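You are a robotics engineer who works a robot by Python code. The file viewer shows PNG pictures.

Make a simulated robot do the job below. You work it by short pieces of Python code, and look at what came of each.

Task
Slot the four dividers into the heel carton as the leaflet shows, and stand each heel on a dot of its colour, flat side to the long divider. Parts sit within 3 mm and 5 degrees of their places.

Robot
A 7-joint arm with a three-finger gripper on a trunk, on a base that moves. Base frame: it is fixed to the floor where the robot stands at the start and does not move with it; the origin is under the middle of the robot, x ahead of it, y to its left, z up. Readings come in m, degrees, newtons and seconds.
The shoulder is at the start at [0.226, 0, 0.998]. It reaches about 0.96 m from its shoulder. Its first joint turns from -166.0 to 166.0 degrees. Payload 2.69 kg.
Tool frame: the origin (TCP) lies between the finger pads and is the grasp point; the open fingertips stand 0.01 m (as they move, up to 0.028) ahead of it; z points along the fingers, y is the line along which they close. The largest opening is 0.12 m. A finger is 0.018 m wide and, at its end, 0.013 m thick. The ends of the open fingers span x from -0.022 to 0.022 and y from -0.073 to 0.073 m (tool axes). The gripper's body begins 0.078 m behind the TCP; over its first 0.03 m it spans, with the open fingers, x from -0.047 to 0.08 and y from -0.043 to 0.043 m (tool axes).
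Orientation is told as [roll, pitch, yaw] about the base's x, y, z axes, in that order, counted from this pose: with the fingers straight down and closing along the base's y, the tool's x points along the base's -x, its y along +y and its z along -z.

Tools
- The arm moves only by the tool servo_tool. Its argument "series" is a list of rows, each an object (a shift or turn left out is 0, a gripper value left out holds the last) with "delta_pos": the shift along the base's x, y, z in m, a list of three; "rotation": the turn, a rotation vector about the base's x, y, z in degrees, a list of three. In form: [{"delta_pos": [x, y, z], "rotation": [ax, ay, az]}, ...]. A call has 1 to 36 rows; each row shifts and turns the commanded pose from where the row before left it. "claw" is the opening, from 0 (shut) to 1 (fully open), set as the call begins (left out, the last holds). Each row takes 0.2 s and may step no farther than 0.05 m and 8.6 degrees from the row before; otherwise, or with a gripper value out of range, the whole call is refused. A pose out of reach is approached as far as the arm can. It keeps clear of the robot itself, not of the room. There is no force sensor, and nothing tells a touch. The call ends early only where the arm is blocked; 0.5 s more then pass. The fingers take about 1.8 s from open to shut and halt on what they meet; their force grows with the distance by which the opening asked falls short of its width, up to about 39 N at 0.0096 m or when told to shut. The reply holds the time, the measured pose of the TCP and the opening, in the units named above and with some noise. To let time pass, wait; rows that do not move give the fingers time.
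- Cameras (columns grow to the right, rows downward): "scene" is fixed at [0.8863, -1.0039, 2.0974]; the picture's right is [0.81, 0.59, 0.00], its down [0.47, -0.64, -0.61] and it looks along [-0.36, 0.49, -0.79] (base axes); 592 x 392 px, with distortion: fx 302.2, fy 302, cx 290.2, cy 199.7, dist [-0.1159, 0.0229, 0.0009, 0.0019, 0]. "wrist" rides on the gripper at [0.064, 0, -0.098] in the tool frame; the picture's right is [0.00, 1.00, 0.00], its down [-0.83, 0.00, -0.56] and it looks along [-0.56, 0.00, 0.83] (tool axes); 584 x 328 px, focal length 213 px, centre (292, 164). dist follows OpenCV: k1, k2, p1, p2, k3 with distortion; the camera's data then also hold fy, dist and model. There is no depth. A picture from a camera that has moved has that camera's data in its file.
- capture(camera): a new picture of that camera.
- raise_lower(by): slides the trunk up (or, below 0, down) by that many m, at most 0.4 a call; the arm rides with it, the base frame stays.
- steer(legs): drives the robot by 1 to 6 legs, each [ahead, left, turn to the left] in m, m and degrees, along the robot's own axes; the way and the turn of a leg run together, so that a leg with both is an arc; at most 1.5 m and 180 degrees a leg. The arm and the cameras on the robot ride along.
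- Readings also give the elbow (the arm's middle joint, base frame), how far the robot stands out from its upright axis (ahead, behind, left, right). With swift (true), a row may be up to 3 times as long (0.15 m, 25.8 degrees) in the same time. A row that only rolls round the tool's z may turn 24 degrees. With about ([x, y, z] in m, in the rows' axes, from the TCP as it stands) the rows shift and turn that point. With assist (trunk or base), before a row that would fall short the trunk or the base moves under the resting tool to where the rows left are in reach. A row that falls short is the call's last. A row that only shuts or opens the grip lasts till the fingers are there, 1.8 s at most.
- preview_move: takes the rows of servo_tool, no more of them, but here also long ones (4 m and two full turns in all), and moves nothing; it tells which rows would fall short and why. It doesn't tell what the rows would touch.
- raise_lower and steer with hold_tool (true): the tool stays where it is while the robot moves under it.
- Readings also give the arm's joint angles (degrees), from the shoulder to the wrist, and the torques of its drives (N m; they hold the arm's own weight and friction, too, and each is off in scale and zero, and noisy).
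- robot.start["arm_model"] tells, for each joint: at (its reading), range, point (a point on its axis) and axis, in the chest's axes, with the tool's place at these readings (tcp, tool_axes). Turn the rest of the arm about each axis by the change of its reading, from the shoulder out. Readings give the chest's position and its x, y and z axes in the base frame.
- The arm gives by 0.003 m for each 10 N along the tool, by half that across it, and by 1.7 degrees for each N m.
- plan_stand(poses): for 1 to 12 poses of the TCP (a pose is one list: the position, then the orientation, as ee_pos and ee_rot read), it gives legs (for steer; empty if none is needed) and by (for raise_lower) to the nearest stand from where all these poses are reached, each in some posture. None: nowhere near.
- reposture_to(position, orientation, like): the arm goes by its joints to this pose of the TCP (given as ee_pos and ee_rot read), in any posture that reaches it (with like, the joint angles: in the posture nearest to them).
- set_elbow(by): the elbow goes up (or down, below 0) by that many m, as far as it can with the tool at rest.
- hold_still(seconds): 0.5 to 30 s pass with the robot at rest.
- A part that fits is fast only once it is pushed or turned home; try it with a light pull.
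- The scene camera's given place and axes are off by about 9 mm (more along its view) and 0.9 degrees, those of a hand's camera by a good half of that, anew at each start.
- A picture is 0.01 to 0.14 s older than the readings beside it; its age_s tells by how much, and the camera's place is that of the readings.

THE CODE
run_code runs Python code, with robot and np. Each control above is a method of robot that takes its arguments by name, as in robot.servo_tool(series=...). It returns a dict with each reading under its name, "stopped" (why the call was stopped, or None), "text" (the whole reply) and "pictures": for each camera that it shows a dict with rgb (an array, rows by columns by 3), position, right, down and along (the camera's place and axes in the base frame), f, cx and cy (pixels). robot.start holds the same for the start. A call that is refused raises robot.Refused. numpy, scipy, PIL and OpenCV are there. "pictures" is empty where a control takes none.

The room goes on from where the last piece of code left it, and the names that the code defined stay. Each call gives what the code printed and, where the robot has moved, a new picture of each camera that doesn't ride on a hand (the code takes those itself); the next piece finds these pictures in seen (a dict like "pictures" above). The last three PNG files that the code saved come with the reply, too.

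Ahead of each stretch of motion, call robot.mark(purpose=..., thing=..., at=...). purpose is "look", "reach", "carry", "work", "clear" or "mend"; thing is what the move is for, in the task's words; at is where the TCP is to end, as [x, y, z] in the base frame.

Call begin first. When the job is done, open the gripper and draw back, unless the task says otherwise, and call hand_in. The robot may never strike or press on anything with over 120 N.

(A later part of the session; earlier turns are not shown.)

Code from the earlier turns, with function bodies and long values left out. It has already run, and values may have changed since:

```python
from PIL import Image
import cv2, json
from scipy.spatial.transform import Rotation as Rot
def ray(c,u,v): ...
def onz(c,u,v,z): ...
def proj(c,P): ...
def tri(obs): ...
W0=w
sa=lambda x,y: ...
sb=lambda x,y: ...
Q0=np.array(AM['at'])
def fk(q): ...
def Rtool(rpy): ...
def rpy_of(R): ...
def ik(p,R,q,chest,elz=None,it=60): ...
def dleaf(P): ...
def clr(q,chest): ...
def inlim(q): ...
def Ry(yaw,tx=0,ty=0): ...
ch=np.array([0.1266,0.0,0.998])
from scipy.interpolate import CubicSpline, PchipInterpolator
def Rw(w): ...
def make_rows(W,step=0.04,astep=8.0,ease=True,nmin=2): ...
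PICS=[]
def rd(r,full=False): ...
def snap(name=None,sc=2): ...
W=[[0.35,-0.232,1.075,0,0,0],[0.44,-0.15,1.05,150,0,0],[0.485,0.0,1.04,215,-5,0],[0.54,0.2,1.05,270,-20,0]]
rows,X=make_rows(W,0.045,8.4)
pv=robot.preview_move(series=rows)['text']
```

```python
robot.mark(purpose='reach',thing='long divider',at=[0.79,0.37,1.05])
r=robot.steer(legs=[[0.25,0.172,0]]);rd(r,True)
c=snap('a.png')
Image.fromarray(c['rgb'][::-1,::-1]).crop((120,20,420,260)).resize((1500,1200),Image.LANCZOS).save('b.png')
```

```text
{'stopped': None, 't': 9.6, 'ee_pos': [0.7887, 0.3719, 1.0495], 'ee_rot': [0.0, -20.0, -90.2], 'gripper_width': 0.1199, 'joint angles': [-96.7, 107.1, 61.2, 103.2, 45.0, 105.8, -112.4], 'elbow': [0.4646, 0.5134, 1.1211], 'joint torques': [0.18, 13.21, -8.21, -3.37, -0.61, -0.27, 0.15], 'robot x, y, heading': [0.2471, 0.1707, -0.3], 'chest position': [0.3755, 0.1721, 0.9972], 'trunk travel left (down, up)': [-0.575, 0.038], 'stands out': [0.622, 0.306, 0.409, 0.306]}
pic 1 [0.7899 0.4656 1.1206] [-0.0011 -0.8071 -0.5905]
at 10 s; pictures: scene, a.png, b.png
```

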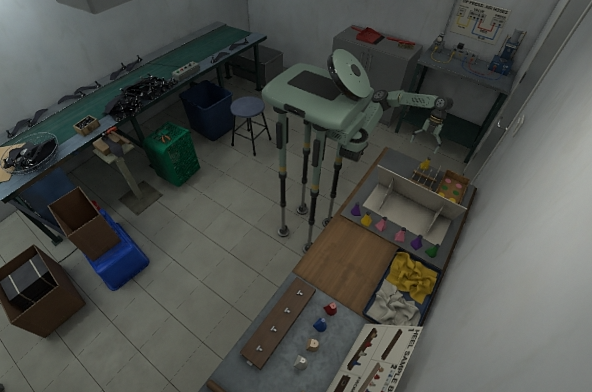

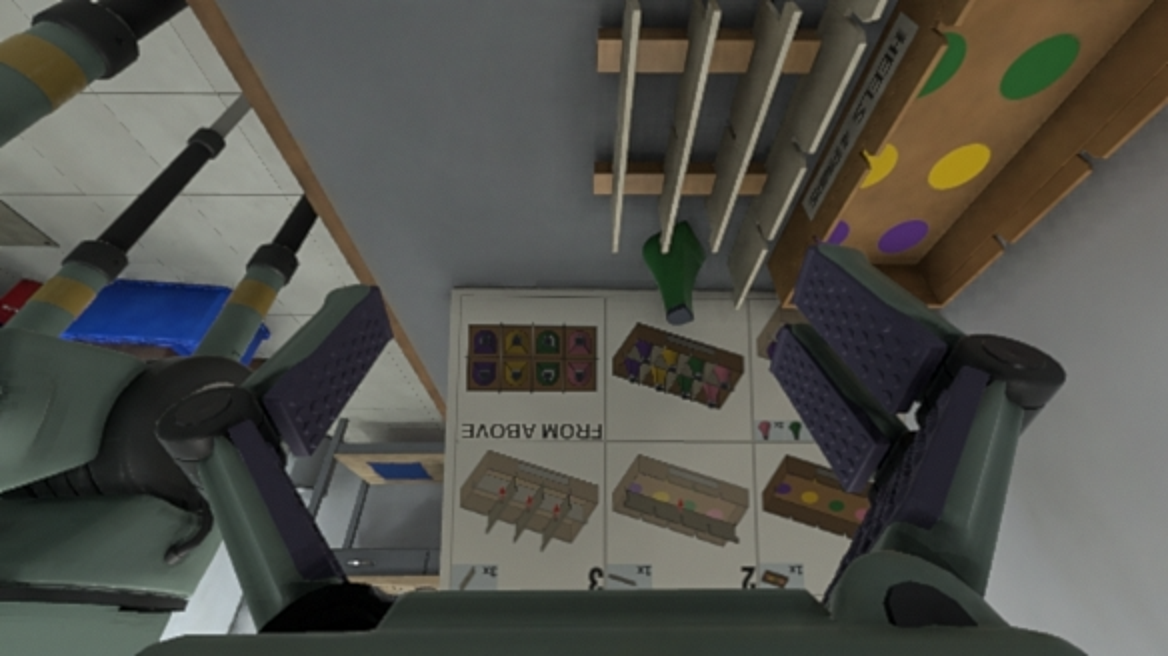

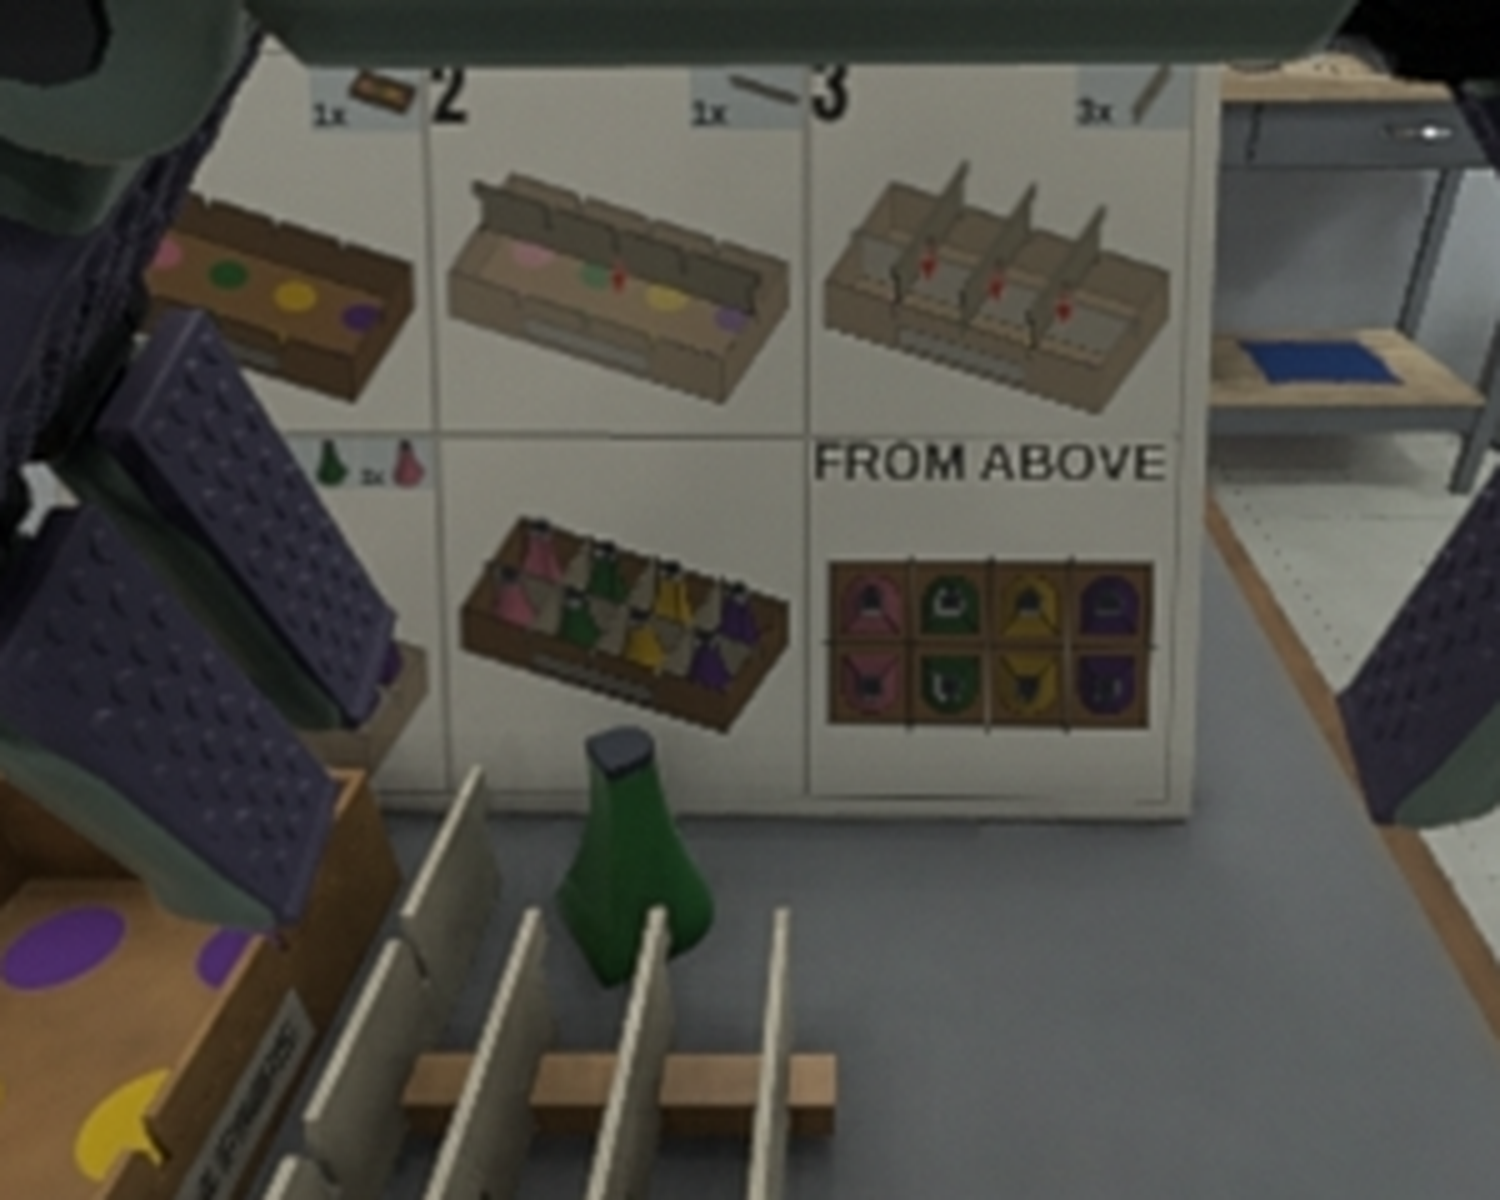

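```python
h=lambda x,y:(x/2-.25,y/2-.25)
print('leaf corner',tri([(PICS[0],*h(793,103)),(PICS[1],*h(452,289))]))
print('FROM F',tri([(PICS[0],*h(1035,305)),(PICS[1],*h(601,424))]))
print('cross',tri([(PICS[0],*h(1042,330)),(PICS[1],*h(605,441))]))
print('3',tri([(PICS[0],*h(1050,543)),(PICS[1],*h(595,578))]))
print('purple tip',tri([(PICS[0],*h(695,393)),(W0,*h(737,500))]))
print('yellow tip',tri([(PICS[0],*h(755,401)),(W0,*h(703,538))]))
print('foot',tri([(PICS[0],*h(709,300)),(W0,*h(767,451))]))
print('mat',tri([(PICS[0],*h(629,357)),(W0,*h(675,402))]))
def zoom(c,box,sc,name,marks=None,grid=10,gain=1.0):
    x0,y0,x1,y1=box
    a=np.clip(c['rgb'].astype(float)*gain,0,255).astype(np.uint8)
    I=np.array(Image.fromarray(a).crop(box).resize(((x1-x0)*sc,(y1-y0)*sc),Image.BICUBIC))
    f=lambda u,v:(int(round((u-x0+.5)*sc-.5)),int(round((v-y0+.5)*sc-.5)))
    if grid:
        for u in range((x0//grid+1)*grid,x1,grid):
            p=f(u,y0);cv2.line(I,(p[0],0),(p[0],8),(255,255,0),1)
            if u%(2*grid)==0:cv2.putText(I,str(u),(p[0]-14,22),0,0.45,(255,255,0),1)
        for v in range((y0//grid+1)*grid,y1,grid):
            p=f(x0,v);cv2.line(I,(0,p[1]),(8,p[1]),(255,255,0),1)
            if v%(2*grid)==0:cv2.putText(I,str(v),(10,p[1]+4),0,0.45,(255,255,0),1)
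    for m in (marks or []):
        m=np.atleast_2d(m)
        if len(m)==1: cv2.drawMarker(I,f(*m[0]),(255,0,0),cv2.MARKER_CROSS,9,1)
        else: cv2.polylines(I,[np.array([f(*p) for p in m])],False,(0,255,255),1,cv2.LINE_AA)
    Image.fromarray(I).save(name)
zoom(PICS[1],(284,0,584,180),5,'a.png')
```

```text
leaf corner (array([0.6665, 0.1676, 0.8575]), [4.939989686669315e-05, 4.9399896866715123e-05])
FROM F (array([0.8045, 0.1026, 0.9618]), [0.0003051374812358813, 0.00030513748123600225])
cross (array([0.8081, 0.0944, 0.9743]), [0.000600794260397806, 0.000600794260397907])
3 (array([0.7991, 0.0356, 1.0765]), [0.00019873006998382423, 0.00019873006998346338])
purple tip (array([ 0.6516, -0.0842,  0.9237]), [0.001273442003230502, 0.0012734420032304273])
yellow tip (array([ 0.719 , -0.1059,  0.922 ]), [0.0018590666091044582, 0.0018590666091046475])
foot (array([ 0.6644, -0.0265,  0.8524]), [0.002021177717002756, 0.0020211777170029365])
mat (array([ 0.5953, -0.1373,  0.8482]), [0.0012293486764247156, 0.00122934867642459])
at 10 s; pictures: a.png
```

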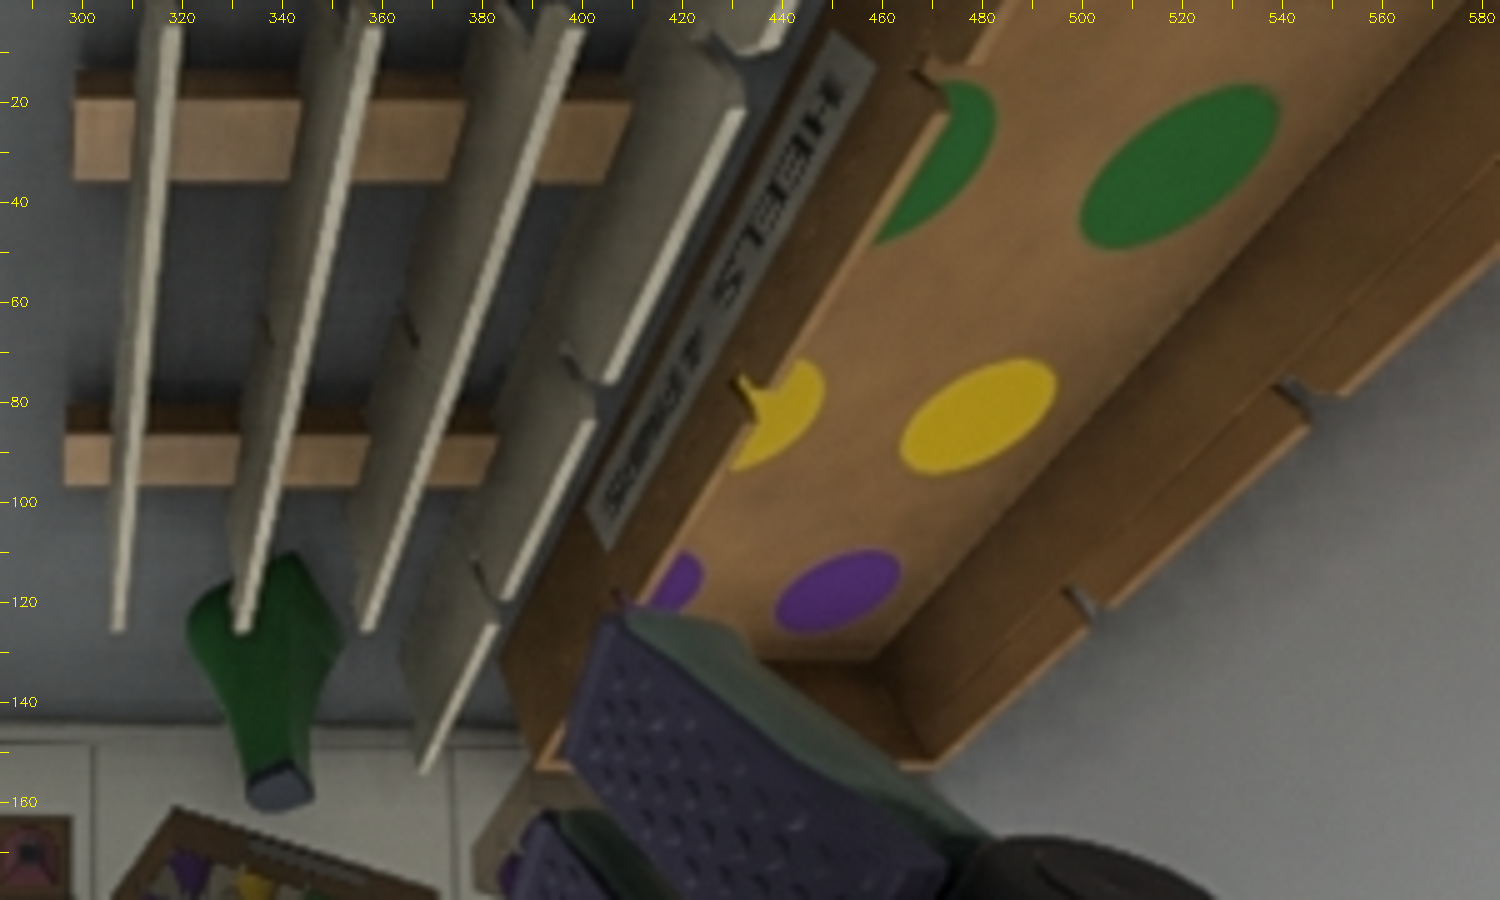

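```python
c=PICS[1]
for z in [0.90,0.91,0.92]:
    print(z)
    for n,p in [('L end',(368,154)),('L s1',(383.5,122)),('L s2',(403.5,80)),('L s3',(435,15)),('c1',(307,126)),('c1',(318,5)),('c2',(332,126)),('c3',(357,126)),('c3',(398.5,5)),('box c',(391,153)),('box c',(471,153)),('n',(502,123)),('n',(549,82))]:
        print(n,onz(c,*p,z))
for n,p in [('green',(519.5,33)),('yellow',(479.5,83)),('purple',(451,118))]: print(n,onz(c,*p,0.856))
def onplane(c,u,v,P0,n):
    p,d=ray(c,u,v);return p+d*((np.array(P0)-p)@n)/(d@n)
nl=np.array([0,0.856,0.516])
print('leaf top',onplane(PICS[0],*h(1160,622),[0.8,0.0356,1.0765],nl),onplane(PICS[0],*h(1040,622),[0.8,0.0356,1.0765],nl))
```

```text
0.9
L end [0.9144 0.1923 0.9   ]
L s1 [0.9155 0.2625 0.9   ]
L s2 [0.9162 0.3262 0.9   ]
L s3 [0.9174 0.3903 0.9   ]
c1 [0.8106 0.2547 0.9   ]
c1 [0.812  0.3977 0.9   ]
c2 [0.8458 0.2548 0.9   ]
c3 [0.8809 0.2549 0.9   ]
c3 [0.8817 0.3977 0.9   ]
box c [0.9511 0.195  0.9   ]
box c [1.0814 0.1954 0.9   ]
n [1.0798 0.261  0.9   ]
n [1.0836 0.324  0.9   ]
0.91
L end [0.9087 0.2047 0.91  ]
L s1 [0.9098 0.2717 0.91  ]
L s2 [0.9105 0.3325 0.91  ]
L s3 [0.9116 0.3937 0.91  ]
c1 [0.8096 0.2643 0.91  ]
c1 [0.811  0.4007 0.91  ]
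c2 [0.8432 0.2644 0.91  ]
c3 [0.8768 0.2645 0.91  ]
c3 [0.8776 0.4008 0.91  ]
box c [0.9438 0.2073 0.91  ]
box c [1.0682 0.2076 0.91  ]
n [1.0667 0.2703 0.91  ]
n [1.0703 0.3304 0.91  ]
0.92
L end [0.9031 0.2171 0.92  ]
L s1 [0.9041 0.2809 0.92  ]
L s2 [0.9048 0.3389 0.92  ]
L s3 [0.9058 0.3971 0.92  ]
c1 [0.8087 0.2739 0.92  ]
c1 [0.81   0.4038 0.92  ]
c2 [0.8407 0.2739 0.92  ]
c3 [0.8727 0.274  0.92  ]
c3 [0.8734 0.4039 0.92  ]
box c [0.9365 0.2196 0.92  ]
box c [1.0549 0.2199 0.92  ]
n [1.0535 0.2796 0.92  ]
n [1.0569 0.3368 0.92  ]
green [1.0485 0.3576 0.856 ]
yellow [1.048 0.294 0.856]
purple [1.0467 0.2309 0.856 ]
leaf top [0.8556 0.0142 1.112 ] [0.79   0.0141 1.1122]
at 10 s; pictures: none, as the robot has not moved
```

```python
CUR=np.array([0.7887,0.3719,1.0495,269.8,-20,0.])
def meas(r,yaw_hint):
    R=Rtool(r['ee_rot'])
    z=R[:,2];ax=np.cross([0,0,-1.],z);a=np.arcsin(min(1,np.linalg.norm(ax)));rv=ax/(np.linalg.norm(ax)+1e-12)*a
    yaw=rpy_of(Rot.from_rotvec(-rv).as_matrix()@R)[2];yaw+=360*round((yaw_hint-yaw)/360)
    return np.r_[r['ee_pos'],yaw,np.degrees(rv[:2])]
def go(*wps,claw=None,step=0.04,astep=8.0,ease=True,pre=True,hold=0,full=False,**kw):
    global CUR,LAST
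    W=[CUR]+[np.r_[w,np.zeros(6-len(w))] for w in wps]
    rows,X=make_rows(W,step,astep,ease)
    rows+= [{'delta_pos':[0,0,0]}]*hold
    if pre:
        pv=robot.preview_move(series=rows)['text']
        if not pv.startswith('every'): print('NOT MOVED',len(rows),pv);return None
    a=dict(series=rows,**kw)
    if claw is not None:a['claw']=claw
    r=robot.servo_tool(**a);LAST=r
    CUR=W[-1].copy();m=meas(r,CUR[3]);rd(r,full);print('rows',len(rows),'err mm/deg',((m-CUR)*[1e3,1e3,1e3,1,1,1]).round(1))
    if r['stopped']: print(r['text'])
    return r
robot.mark(purpose='reach',thing='long divider',at=[0.916,0.326,0.91])
r=go([0.912,0.35,0.99,270],claw=0.2,step=0.03,astep=4,hold=2)
c=snap('a.png')
```

```text
{'stopped': None, 't': 11.5, 'ee_pos': [0.9119, 0.3496, 0.9882], 'ee_rot': [-0.3, 0.3, -90.1], 'gripper_width': 0.0246, 'joint angles': [-76.8, 115.1, 77.1, 98.3, 63.1, 98.3, -116.4], 'elbow': [0.5844, 0.4772, 1.1581]}
rows 9 err mm/deg [-0.1 -0.4 -1.8 -0.1  0.3  0.3]
pic 2 [0.9116 0.4145 1.0863] [-0.0007 -0.5529 -0.8333]
at 12 s; pictures: scene, a.png
```

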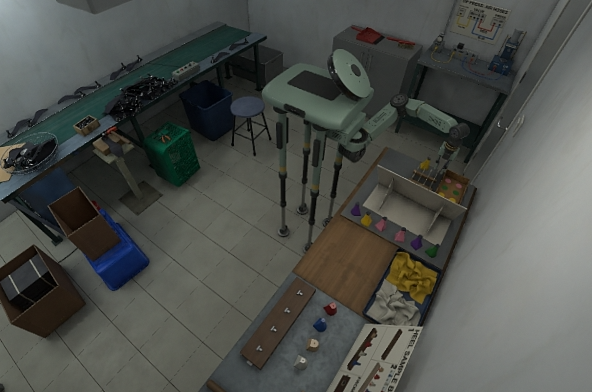

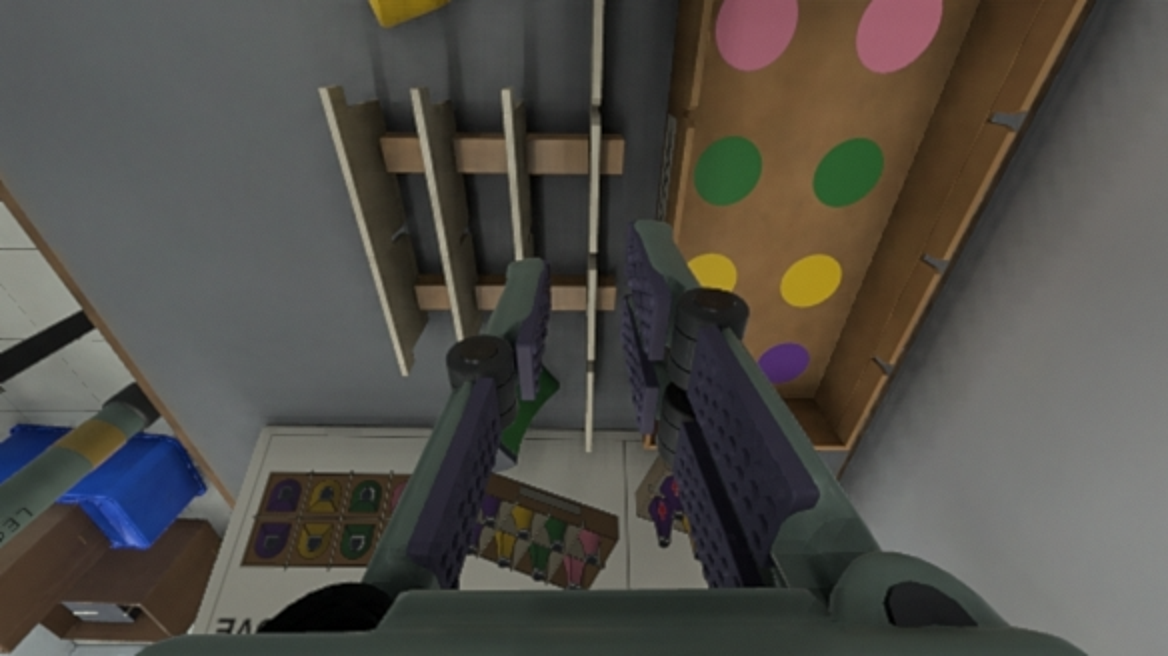

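```python
zoom(PICS[2],(150,0,350,230),5,'a.png',gain=1.3)
zoom(PICS[2],(320,0,560,235),5,'b.png',gain=1.3)
zoom(PICS[2],(230,100,380,235),8,'c.png',gain=1.5)
```

```text
at 12 s; pictures: a.png, b.png, c.png
```

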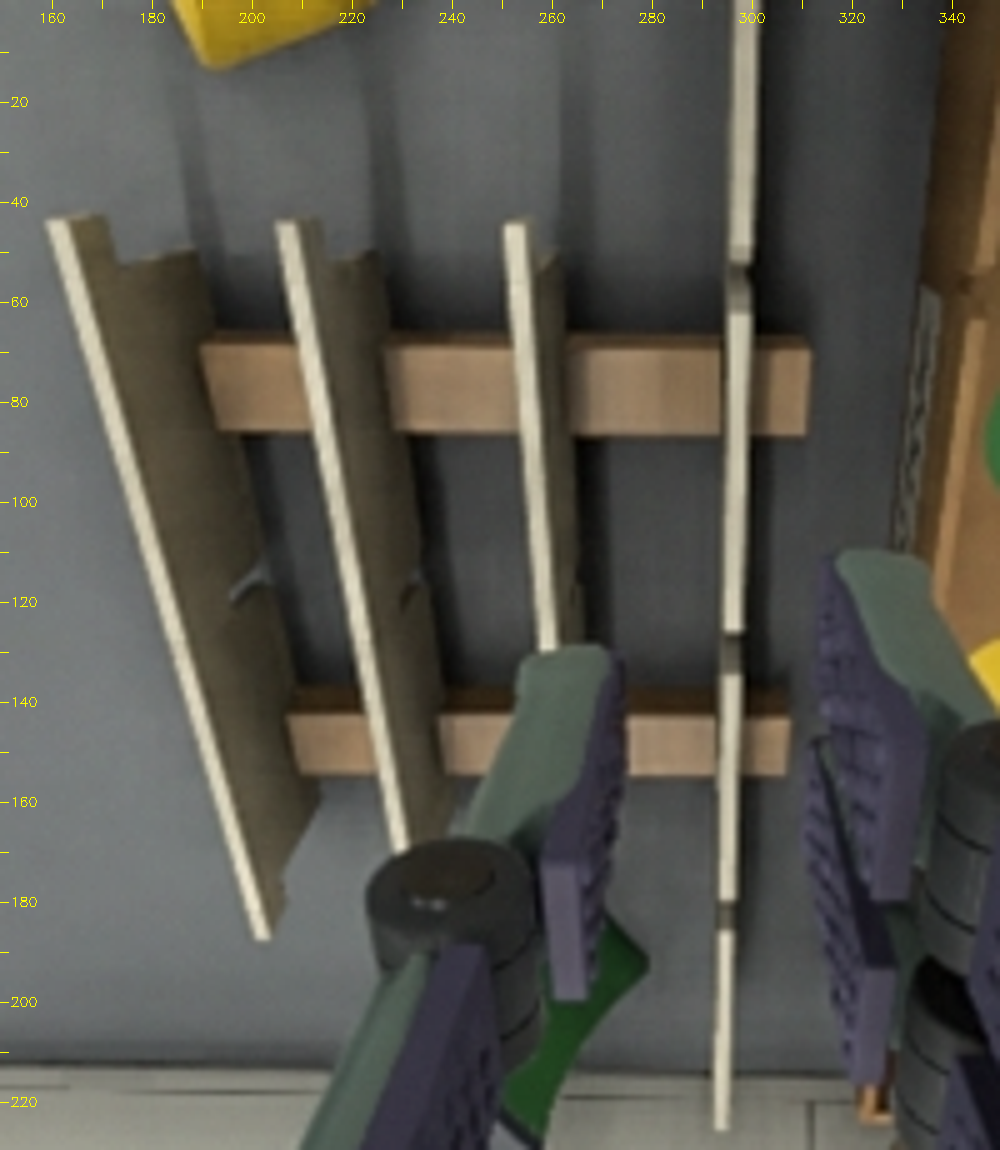

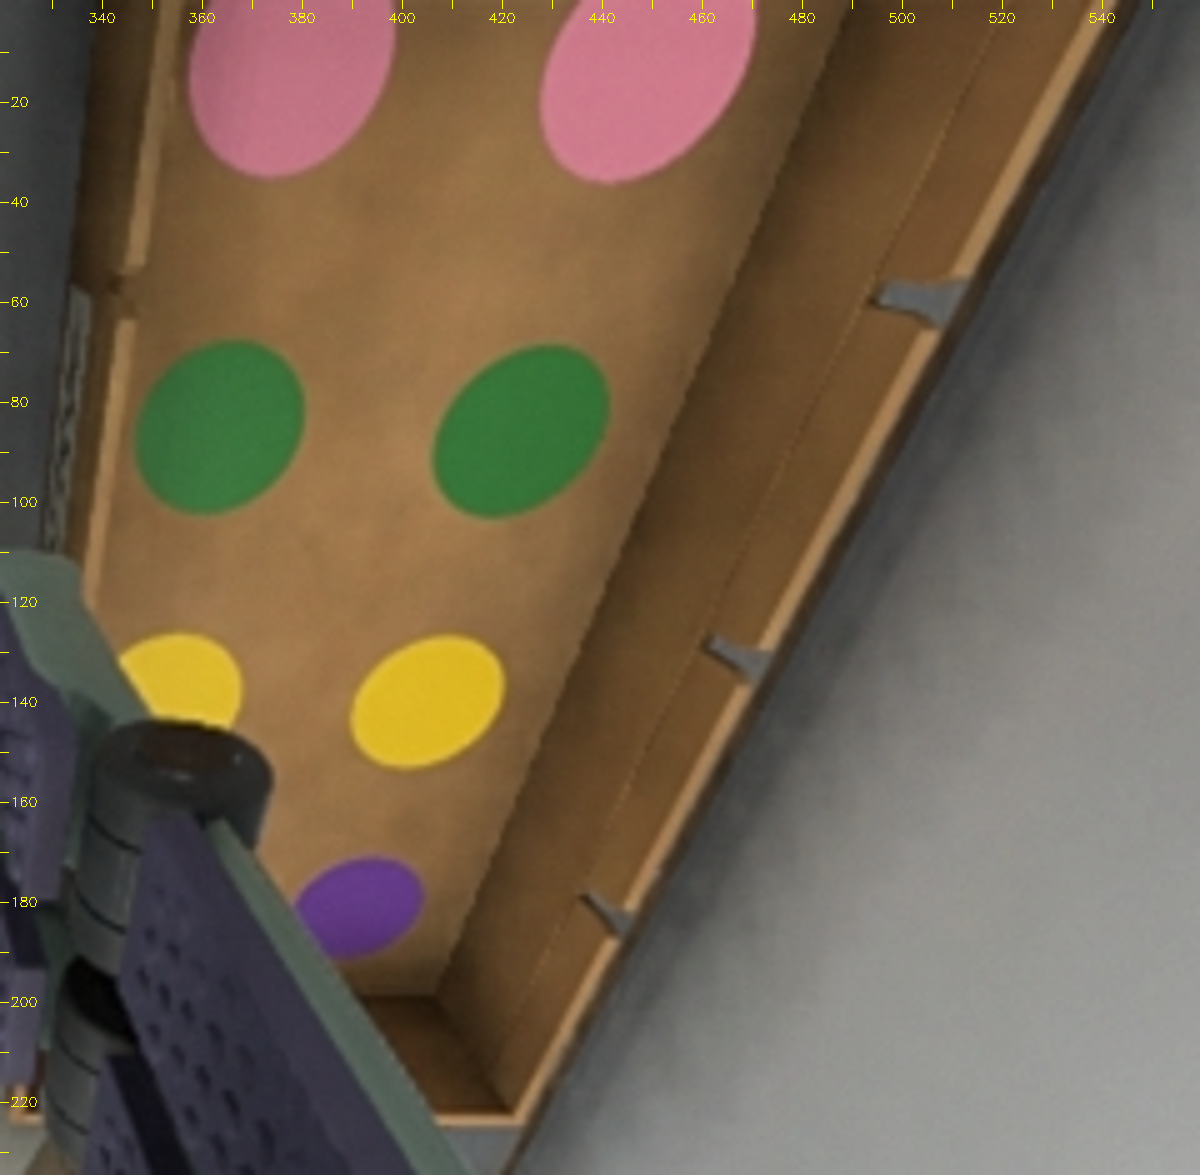

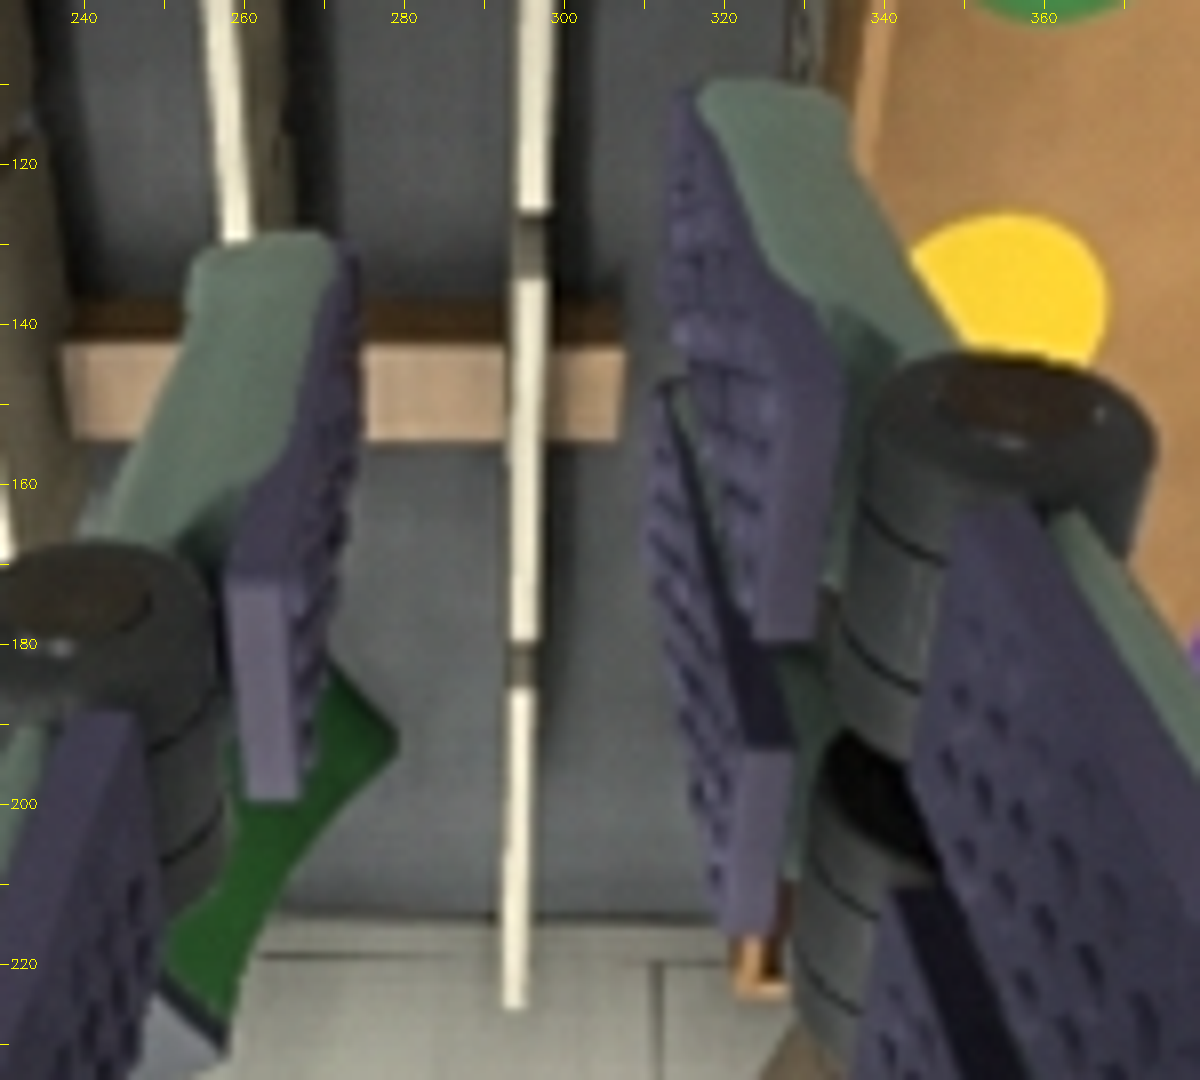

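```python
A,B=PICS[1],PICS[2]
F={'Lend':((368.2,154.2),(293.8,225.5)),'Ls1':((383.8,122),(295,182.7)),'Ls2':((403.5,80),(296,130)),'Ls3':((435.3,15.3),(297.6,55.5)),
'c1far':((307,125.8),(202.3,187.5)),'c1near':((318,5),(161,43.6)),'c2near':((358,5),(207,43.8)),'c3near':((398.7,5.3),(252.7,44.2)),
'boxFR':((471.5,153.5),(424.5,224)),'boxFL':((390.6,153.6),(321.5,224)),'n1':((503,122.8),(445,184)),'n2':((548.7,81.8),(471.5,132.5)),'nL3':((474.5,17),(345.7,58.5)),
'n1b':((497,118),(437,178.5)),'n2b':((539.7,76),(461.8,128)),
'floorFR':((459,131.5),(407,198.5)),'green':((519.5,33),(423.8,86)),'yellow':((479.5,83),(405.2,140)),'railA':((298.5,36),(194,86)),'railB':((296.5,97),(211,154.5))}
for k,(a,b) in F.items():
    X,e=tri([(A,*a),(B,*b)]);print(k,X,np.round(e[0]*1e3,2))
```

```text
Lend [0.9143 0.1939 0.9002] 1.12
Ls1 [0.9147 0.2658 0.9018] 1.25
Ls2 [0.9146 0.3296 0.903 ] 1.3
Ls3 [0.9147 0.3928 0.9057] 0.86
c1far [0.8105 0.2581 0.9018] 0.98
c1near [0.8119 0.3997 0.9034] 1.0
c2near [0.8463 0.3996 0.9027] 1.12
c3near [0.8809 0.3997 0.9035] 1.11
boxFR [1.0862 0.1929 0.8964] 2.1
boxFL [0.95   0.1966 0.9004] 1.65
n1 [1.0859 0.26   0.8957] 2.04
n2 [1.0759 0.3295 0.9057] 1.69
nL3 [0.9522 0.3905 0.9026] 0.96
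n1b [1.0801 0.2621 0.8883] 2.04
n2b [1.0772 0.3277 0.8914] 1.61
floorFR [1.0781 0.2022 0.8563] 1.16
green [1.0446 0.3604 0.8605] 1.09
yellow [1.0451 0.2977 0.8591] 1.49
railA [0.7985 0.3505 0.8382] 3.81
railB [0.7972 0.2572 0.8324] 3.19
at 12 s; pictures: none, as the robot has not moved
```

```python
from scipy.optimize import least_squares
from scipy.sparse import lil_matrix
W0['r']={'ee_pos':robot.start['ee_pos'],'ee_rot':robot.start['ee_rot']}
def P_(i): return W0 if i=='w' else PICS[i]
OBS={}
def ob(name,i,uv): OBS.setdefault(name,{})[i]=np.array(uv,float)
for k,(a,b) in F.items():
    if k.startswith('rail') or k in('green','yellow'):continue
    ob(k,1,a);ob(k,2,b)
ob('leafc',0,h(793,103));ob('leafc',1,h(452,289));ob('leafc',2,h(263,428))
ob('leafx',0,h(1042,330));ob('leafx',1,h(605,441))
ob('leaf3',0,h(1050,543));ob('leaf3',1,h(595,578))
ob('ptip',0,h(695,393));ob('ptip','w',h(737,500))
ob('ytip',0,h(755,401));ob('ytip','w',h(703,538))
ob('foot',0,h(709,300));ob('foot','w',h(767,451))
ob('mat',0,h(629,357));ob('mat','w',h(675,402))
def camR(c): return np.stack([c['right'],c['down'],c['along']],1)
HE=np.zeros(6);DP={}
def cal(c,he=None,dp=None):
    he=HE if he is None else he
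    R=camR(c);U,_,V=np.linalg.svd(R);R=U@V
    p=np.array(c['position'])+R@he[:3];R=R@Rot.from_rotvec(he[3:]).as_matrix()
    if dp is not None:
        t=np.array(c['r']['ee_pos']);Q=Rot.from_rotvec(dp[3:]).as_matrix()
        p=t+Q@(p-t)+dp[:3];R=Q@R
    d=dict(c);d.update(position=p,right=R[:,0],down=R[:,1],along=R[:,2]);return d
def C(i): return cal(P_(i),HE,DP.get(i))
SAMEZ=[['Lend','Ls1','Ls2','Ls3','c1far','c1near','c2near','c3near'],['boxFR','boxFL','n1','n2','nL3'],['n1b','n2b']]
def BA(sp=0.0005,sr=0.12,verbose=True):
    global HE,DP,PTS
    names=[k for k in OBS if len(OBS[k])>1];ids=sorted({i for k in names for i in OBS[k]},key=str)
    x0=np.r_[HE,np.zeros(6*len(ids)),np.concatenate([tri([(cal(P_(i)),*uv) for i,uv in OBS[k].items()])[0] for k in names])]
    def res(x,det=False):
        he=x[:6];dps=x[6:6+6*len(ids)].reshape(-1,6);X=dict(zip(names,x[6+6*len(ids):].reshape(-1,3)))
        cs={i:cal(P_(i),he,dp) for i,dp in zip(ids,dps)}
        out=[he[:3]/0.003,he[3:]/np.radians(0.4),(dps[:,:3]/sp).ravel(),(dps[:,3:]/np.radians(sr)).ravel()]
        D={}
        for k in names:
            for i,uv in OBS[k].items():
                e=proj(cs[i],X[k])[0]-uv;out.append(e/0.5);D[(k,i)]=e
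        for g in SAMEZ:
            z=np.array([X[k][2] for k in g if k in X]);out.append((z-z.mean())/0.0003)
        out.append(EXTRA(he,X))
        return (D,X,dps) if det else np.concatenate(out)
    s_=least_squares(res,x0,loss='soft_l1',f_scale=2,x_scale=1e-3)
    D,PTS,dps=res(s_.x,True);HE=s_.x[:6];DP=dict(zip(ids,dps))
    sd=np.sqrt(np.diag(np.linalg.inv(s_.jac.T@s_.jac)))[:6]
    if verbose:
        print('HE mm',(HE[:3]*1e3).round(2),'deg',np.degrees(HE[3:]).round(2),'sd',(sd[:3]*1e3).round(2),np.degrees(sd[3:]).round(2))
        print('rms',np.sqrt(np.mean([e@e/2 for e in D.values()])),[(k,e.round(1).tolist()) for k,e in D.items() if np.abs(e).max()>1])
        for i in ids: print(i,(DP[i][:3]*1e3).round(1),np.degrees(DP[i][3:]).round(2))
def EXTRA(he,X):
    # the closing plane of the fingers (tool y=0) is seen at u=293.3
    c=cal(PICS[2],he);t=np.array(PICS[2]['r']['ee_pos']);Rt=camR(PICS[2])
    Rtl=np.stack([-0.8305*Rt[:,1]-0.557*Rt[:,2],Rt[:,0],-0.557*Rt[:,1]+0.8305*Rt[:,2]],1)
    t=np.array(PICS[2]['position'])-Rtl@[0.064,0,-0.098]
    u=proj(c,[t+Rtl@[0.005,0,0.025],t+Rtl@[-0.005,0,-0.015]])[:,0]
    return (u-np.array([293.2,293.5]))/0.5
BA()
for k,v in PTS.items():print(k,v)
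```

```text
Traceback (most recent call last):
  File "code18", line 60, in <module>
    BA()
    ~~^^
  File "code18", line 46, in BA
    s_=least_squares(res,x0,loss='soft_l1',f_scale=2,x_scale=1e-3)
  File "code18", line 36, in res
    cs={i:cal(P_(i),he,dp) for i,dp in zip(ids,dps)}
          ~~~^^^^^^^^^^^^^
  File "code18", line 25, in cal
    t=np.array(c['r']['ee_pos']);Q=Rot.from_rotvec(dp[3:]).as_matrix()
               ~~~~~~^^^^^^^^^^
KeyError: 'ee_pos'
at 12 s; pictures: none, as the robot has not moved
```

```python
print(PICS[2]['r'])
# nominal camera axes in tool frame from the start reading
Rt0=Rtool(robot.start['ee_rot']);print(Rt0.T@camR(W0),Rt0.T@(W0['position']-robot.start['ee_pos']))
an=np.radians(33.8)
RCT=np.array([[0,1,0],[-np.cos(an),0,-np.sin(an)],[-np.sin(an),0,np.cos(an)]]).T
PCT=np.array([0.064,0,-0.098])
def toolpose(c):
    R=camR(c);U,_,V=np.linalg.svd(R);R=U@V@RCT.T
    return np.array(c['position'])-R@PCT,R
for c in [W0]+PICS:
    t,R=toolpose(c);c['r']['ee_pos']=t;print(t,rpy_of(R))
def snap(name=None,sc=2):
    r=robot.capture(camera='wrist');c=r['pictures']['wrist'];t,R=toolpose(c);c['r']={'ee_pos':t}
    PICS.append(c)
    if name: Image.fromarray(c['rgb']).resize((584*sc,328*sc),Image.BICUBIC).save(name)
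    print('pic',len(PICS)-1,'tcp',t,rpy_of(R).round(2))
    return c
BA()
for k,v in PTS.items():print(k,v)
```

```text
{'stopped': None, 'taken': ''}
[[ 0.0034 -0.8313 -0.5557]
 [ 1.      0.0038  0.0004]
 [ 0.0017 -0.5558  0.8313]] [ 0.0625 -0.0003 -0.0992]
[ 0.3512 -0.2323  1.0765] [0.0007 0.036  0.1943]
[0.5406 0.202  1.0504] [ -0.1559 -20.1778 -89.7662]
[0.7898 0.3719 1.0504] [ -0.1336 -20.0095 -89.9418]
[0.9115 0.3509 0.988 ] [ -0.2927   0.2388 -89.6332]
HE mm [-1.44  0.11 -3.2 ] deg [ 0.19  0.33 -0.13] sd [0.43 1.98 2.37] [0.24 0.17 0.16]
rms 0.21991790090620014 []
0 [ 0.2 -0.2  0.1] [-0.03 -0.03  0.  ]
1 [-0.1  0.4 -0. ] [-0.02  0.03  0.11]
2 [ 0.  -0.2  0.1] [-0.   -0.01 -0.12]
w [-0.1  0.  -0.2] [-0.02  0.08  0.03]
Lend [0.9143 0.1993 0.9038]
Ls1 [0.9147 0.2692 0.9038]
Ls2 [0.9146 0.3322 0.9038]
Ls3 [0.915  0.3953 0.9039]
c1far [0.8107 0.2611 0.9037]
c1near [0.8107 0.4021 0.9038]
c2near [0.8454 0.4023 0.9037]
c3near [0.8802 0.4024 0.9038]
boxFR [1.0833 0.2008 0.9014]
boxFL [0.9506 0.1996 0.9014]
n1 [1.0825 0.2669 0.9013]
n2 [1.083  0.3301 0.9014]
nL3 [0.953  0.3933 0.9014]
n1b [1.0828 0.2643 0.8878]
n2b [1.0832 0.3288 0.8878]
floorFR [1.0771 0.208  0.86  ]
leafc [0.667  0.1711 0.859 ]
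leafx [0.8094 0.0981 0.9752]
leaf3 [0.8009 0.0385 1.0779]
ptip [ 0.6526 -0.0814  0.9233]
ytip [ 0.7204 -0.1029  0.9215]
foot [ 0.6648 -0.0231  0.8518]
mat [ 0.5963 -0.1352  0.8469]
at 12 s; pictures: none, as the robot has not moved
```

```python
def avgcap(n=12):
    cs=[robot.capture(camera='wrist')['pictures']['wrist'] for _ in range(n)]
    c=dict(cs[0]);c['rgb']=np.clip(np.mean([k['rgb'].astype(float) for k in cs],0)+.5,0,255).astype(np.uint8)
    tp=[toolpose(k) for k in cs]
    t=np.mean([a for a,b in tp],0);R=Rot.from_matrix([b for a,b in tp]).mean().as_matrix()
    Rc=R@RCT;c.update(position=t+R@PCT,right=Rc[:,0],down=Rc[:,1],along=Rc[:,2]);c['r']={'ee_pos':t};c['Rt']=R
    c['sd']=(np.std([a for a,b in tp],0)*1e3,np.std([np.degrees(Rot.from_matrix(b@R.T).as_rotvec()) for a,b in tp],0))
    return c
def snap(name=None,sc=2,n=12):
    c=avgcap(n);PICS.append(c)
    if name: Image.fromarray(c['rgb']).resize((584*sc,328*sc),Image.BICUBIC).save(name)
    print('pic',len(PICS)-1,'tcp',c['r']['ee_pos'],rpy_of(c['Rt']).round(2))
    return c
import time;t0=time.time()
c=avgcap();print(time.time()-t0,c['r'],rpy_of(c['Rt']),c['sd'])
PICS[2]=c
BA()
for k,v in PTS.items():print(k,v)
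```

```text
7.133087635040283 {'ee_pos': array([0.9115, 0.3509, 0.988 ])} [ -0.2927   0.2388 -89.6332] (array([0., 0., 0.]), array([0., 0., 0.]))
HE mm [-1.44  0.11 -3.2 ] deg [ 0.19  0.33 -0.13] sd [0.43 1.98 2.37] [0.24 0.17 0.16]
rms 0.21992094739826176 []
0 [ 0.2 -0.2  0.1] [-0.03 -0.03  0.  ]
1 [-0.1  0.4 -0. ] [-0.02  0.03  0.11]
2 [ 0.  -0.2  0.1] [-0.   -0.01 -0.12]
w [-0.1  0.  -0.2] [-0.02  0.08  0.03]
Lend [0.9143 0.1993 0.9038]
Ls1 [0.9147 0.2692 0.9038]
Ls2 [0.9146 0.3322 0.9038]
Ls3 [0.915  0.3953 0.9039]
c1far [0.8107 0.2611 0.9037]
c1near [0.8107 0.4021 0.9038]
c2near [0.8454 0.4023 0.9037]
c3near [0.8802 0.4024 0.9038]
boxFR [1.0833 0.2008 0.9014]
boxFL [0.9506 0.1996 0.9014]
n1 [1.0825 0.2669 0.9013]
n2 [1.083  0.3301 0.9014]
nL3 [0.953  0.3933 0.9014]
n1b [1.0828 0.2643 0.8878]
n2b [1.0832 0.3288 0.8878]
floorFR [1.0771 0.208  0.86  ]
leafc [0.667  0.1711 0.859 ]
leafx [0.8094 0.0981 0.9752]
leaf3 [0.8009 0.0385 1.0779]
ptip [ 0.6526 -0.0814  0.9233]
ytip [ 0.7204 -0.1029  0.9215]
foot [ 0.6648 -0.0231  0.8518]
mat [ 0.5963 -0.1352  0.8469]
at 12 s; pictures: none, as the robot has not moved
```

```python
def snap(name=None,sc=2):
    c=robot.capture(camera='wrist')['pictures']['wrist']
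    t,R=toolpose(c);t=(t+np.array(LAST['ee_pos']))/2;R=Rot.from_matrix([R,Rtool(LAST['ee_rot'])]).mean().as_matrix()
    Rc=R@RCT;c.update(position=t+R@PCT,right=Rc[:,0],down=Rc[:,1],along=Rc[:,2]);c['r']={'ee_pos':t};c['Rt']=R;c['cmd']=CUR.copy();c['gw']=LAST['gripper_width']
    PICS.append(c)
    if name: Image.fromarray(c['rgb']).resize((584*sc,328*sc),Image.BICUBIC).save(name)
    print('pic',len(PICS)-1,'tcp',t,rpy_of(R).round(2))
    return c
snap();PICS[2]=PICS.pop()
BA()
c=C(2)
def rect(c,O,ex,ey,w,hh,res=0.0002,name=None,gain=1.3,grid=0.01):
    nx,ny=int(w/res),int(hh/res)
    gx,gy=np.meshgrid(np.arange(nx)*res,np.arange(ny)*res)
    P=np.array(O)+gx[...,None]*np.array(ex)+gy[...,None]*np.array(ey)
    uv=proj(c,P.reshape(-1,3)).reshape(ny,nx,2).astype(np.float32)
    I=cv2.remap(c['rgb'],uv[...,0],uv[...,1],cv2.INTER_CUBIC)
    I=np.clip(I*float(gain),0,255).astype(np.uint8)
    if grid:
        ia,ib=np.argmax(np.abs(ex)),np.argmax(np.abs(ey))
        for k in range(-200,200):
            px=int(round((k*grid-O[ia])/ex[ia]/res));py=int(round((k*grid-O[ib])/ey[ib]/res))
            if 0<=px<nx: cv2.line(I,(px,0),(px,10),(255,255,0),1);cv2.putText(I,'%d'%round(k*grid*1000),(px-14,24),0,0.4,(255,255,0),1)
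            if 0<=py<ny: cv2.line(I,(0,py),(10,py),(255,255,0),1);cv2.putText(I,'%d'%round(k*grid*1000),(12,py+4),0,0.4,(255,255,0),1)
    if name: Image.fromarray(I).save(name)
    return I
I1=rect(c,[0.8122,0.25,0.915],[0,1,0],[0,0,-1],0.165,0.07,0.000125,gain=2)
I2=rect(C(1),[0.8787,0.25,0.915],[0,1,0],[0,0,-1],0.165,0.07,0.000125,gain=2)
Image.fromarray(np.vstack([I1,I2])).save('a.png')
I1=rect(C(1),[0.9132,0.19,0.915],[0,1,0],[0,0,-1],0.23,0.07,0.00016,gain=2)
I2=rect(C(2),[1.0803,0.19,0.915],[0,1,0],[0,0,-1],0.23,0.07,0.00016,gain=1.6)
Image.fromarray(np.vstack([I1,I2])).save('b.png')
rect(C(2),[0.90,0.19,0.9014],[1,0,0],[0,1,0],0.2,0.26,0.0002,'c.png');
```

```text
pic 3 tcp [0.9117 0.3503 0.9881] [ -0.3    0.27 -89.87]
HE mm [-1.32  0.04 -2.38] deg [ 0.23  0.27 -0.19] sd [0.42 1.97 2.27] [0.24 0.17 0.16]
rms 0.21181219366828857 []
0 [ 0.2 -0.1  0.1] [-0.03 -0.04  0.01]
1 [-0.1  0.3  0. ] [-0.02  0.02  0.03]
2 [ 0.  -0.2  0.1] [-0.   -0.   -0.04]
w [-0.1  0.  -0.2] [-0.02  0.08  0.03]
at 12 s; pictures: a.png, b.png, c.png
```

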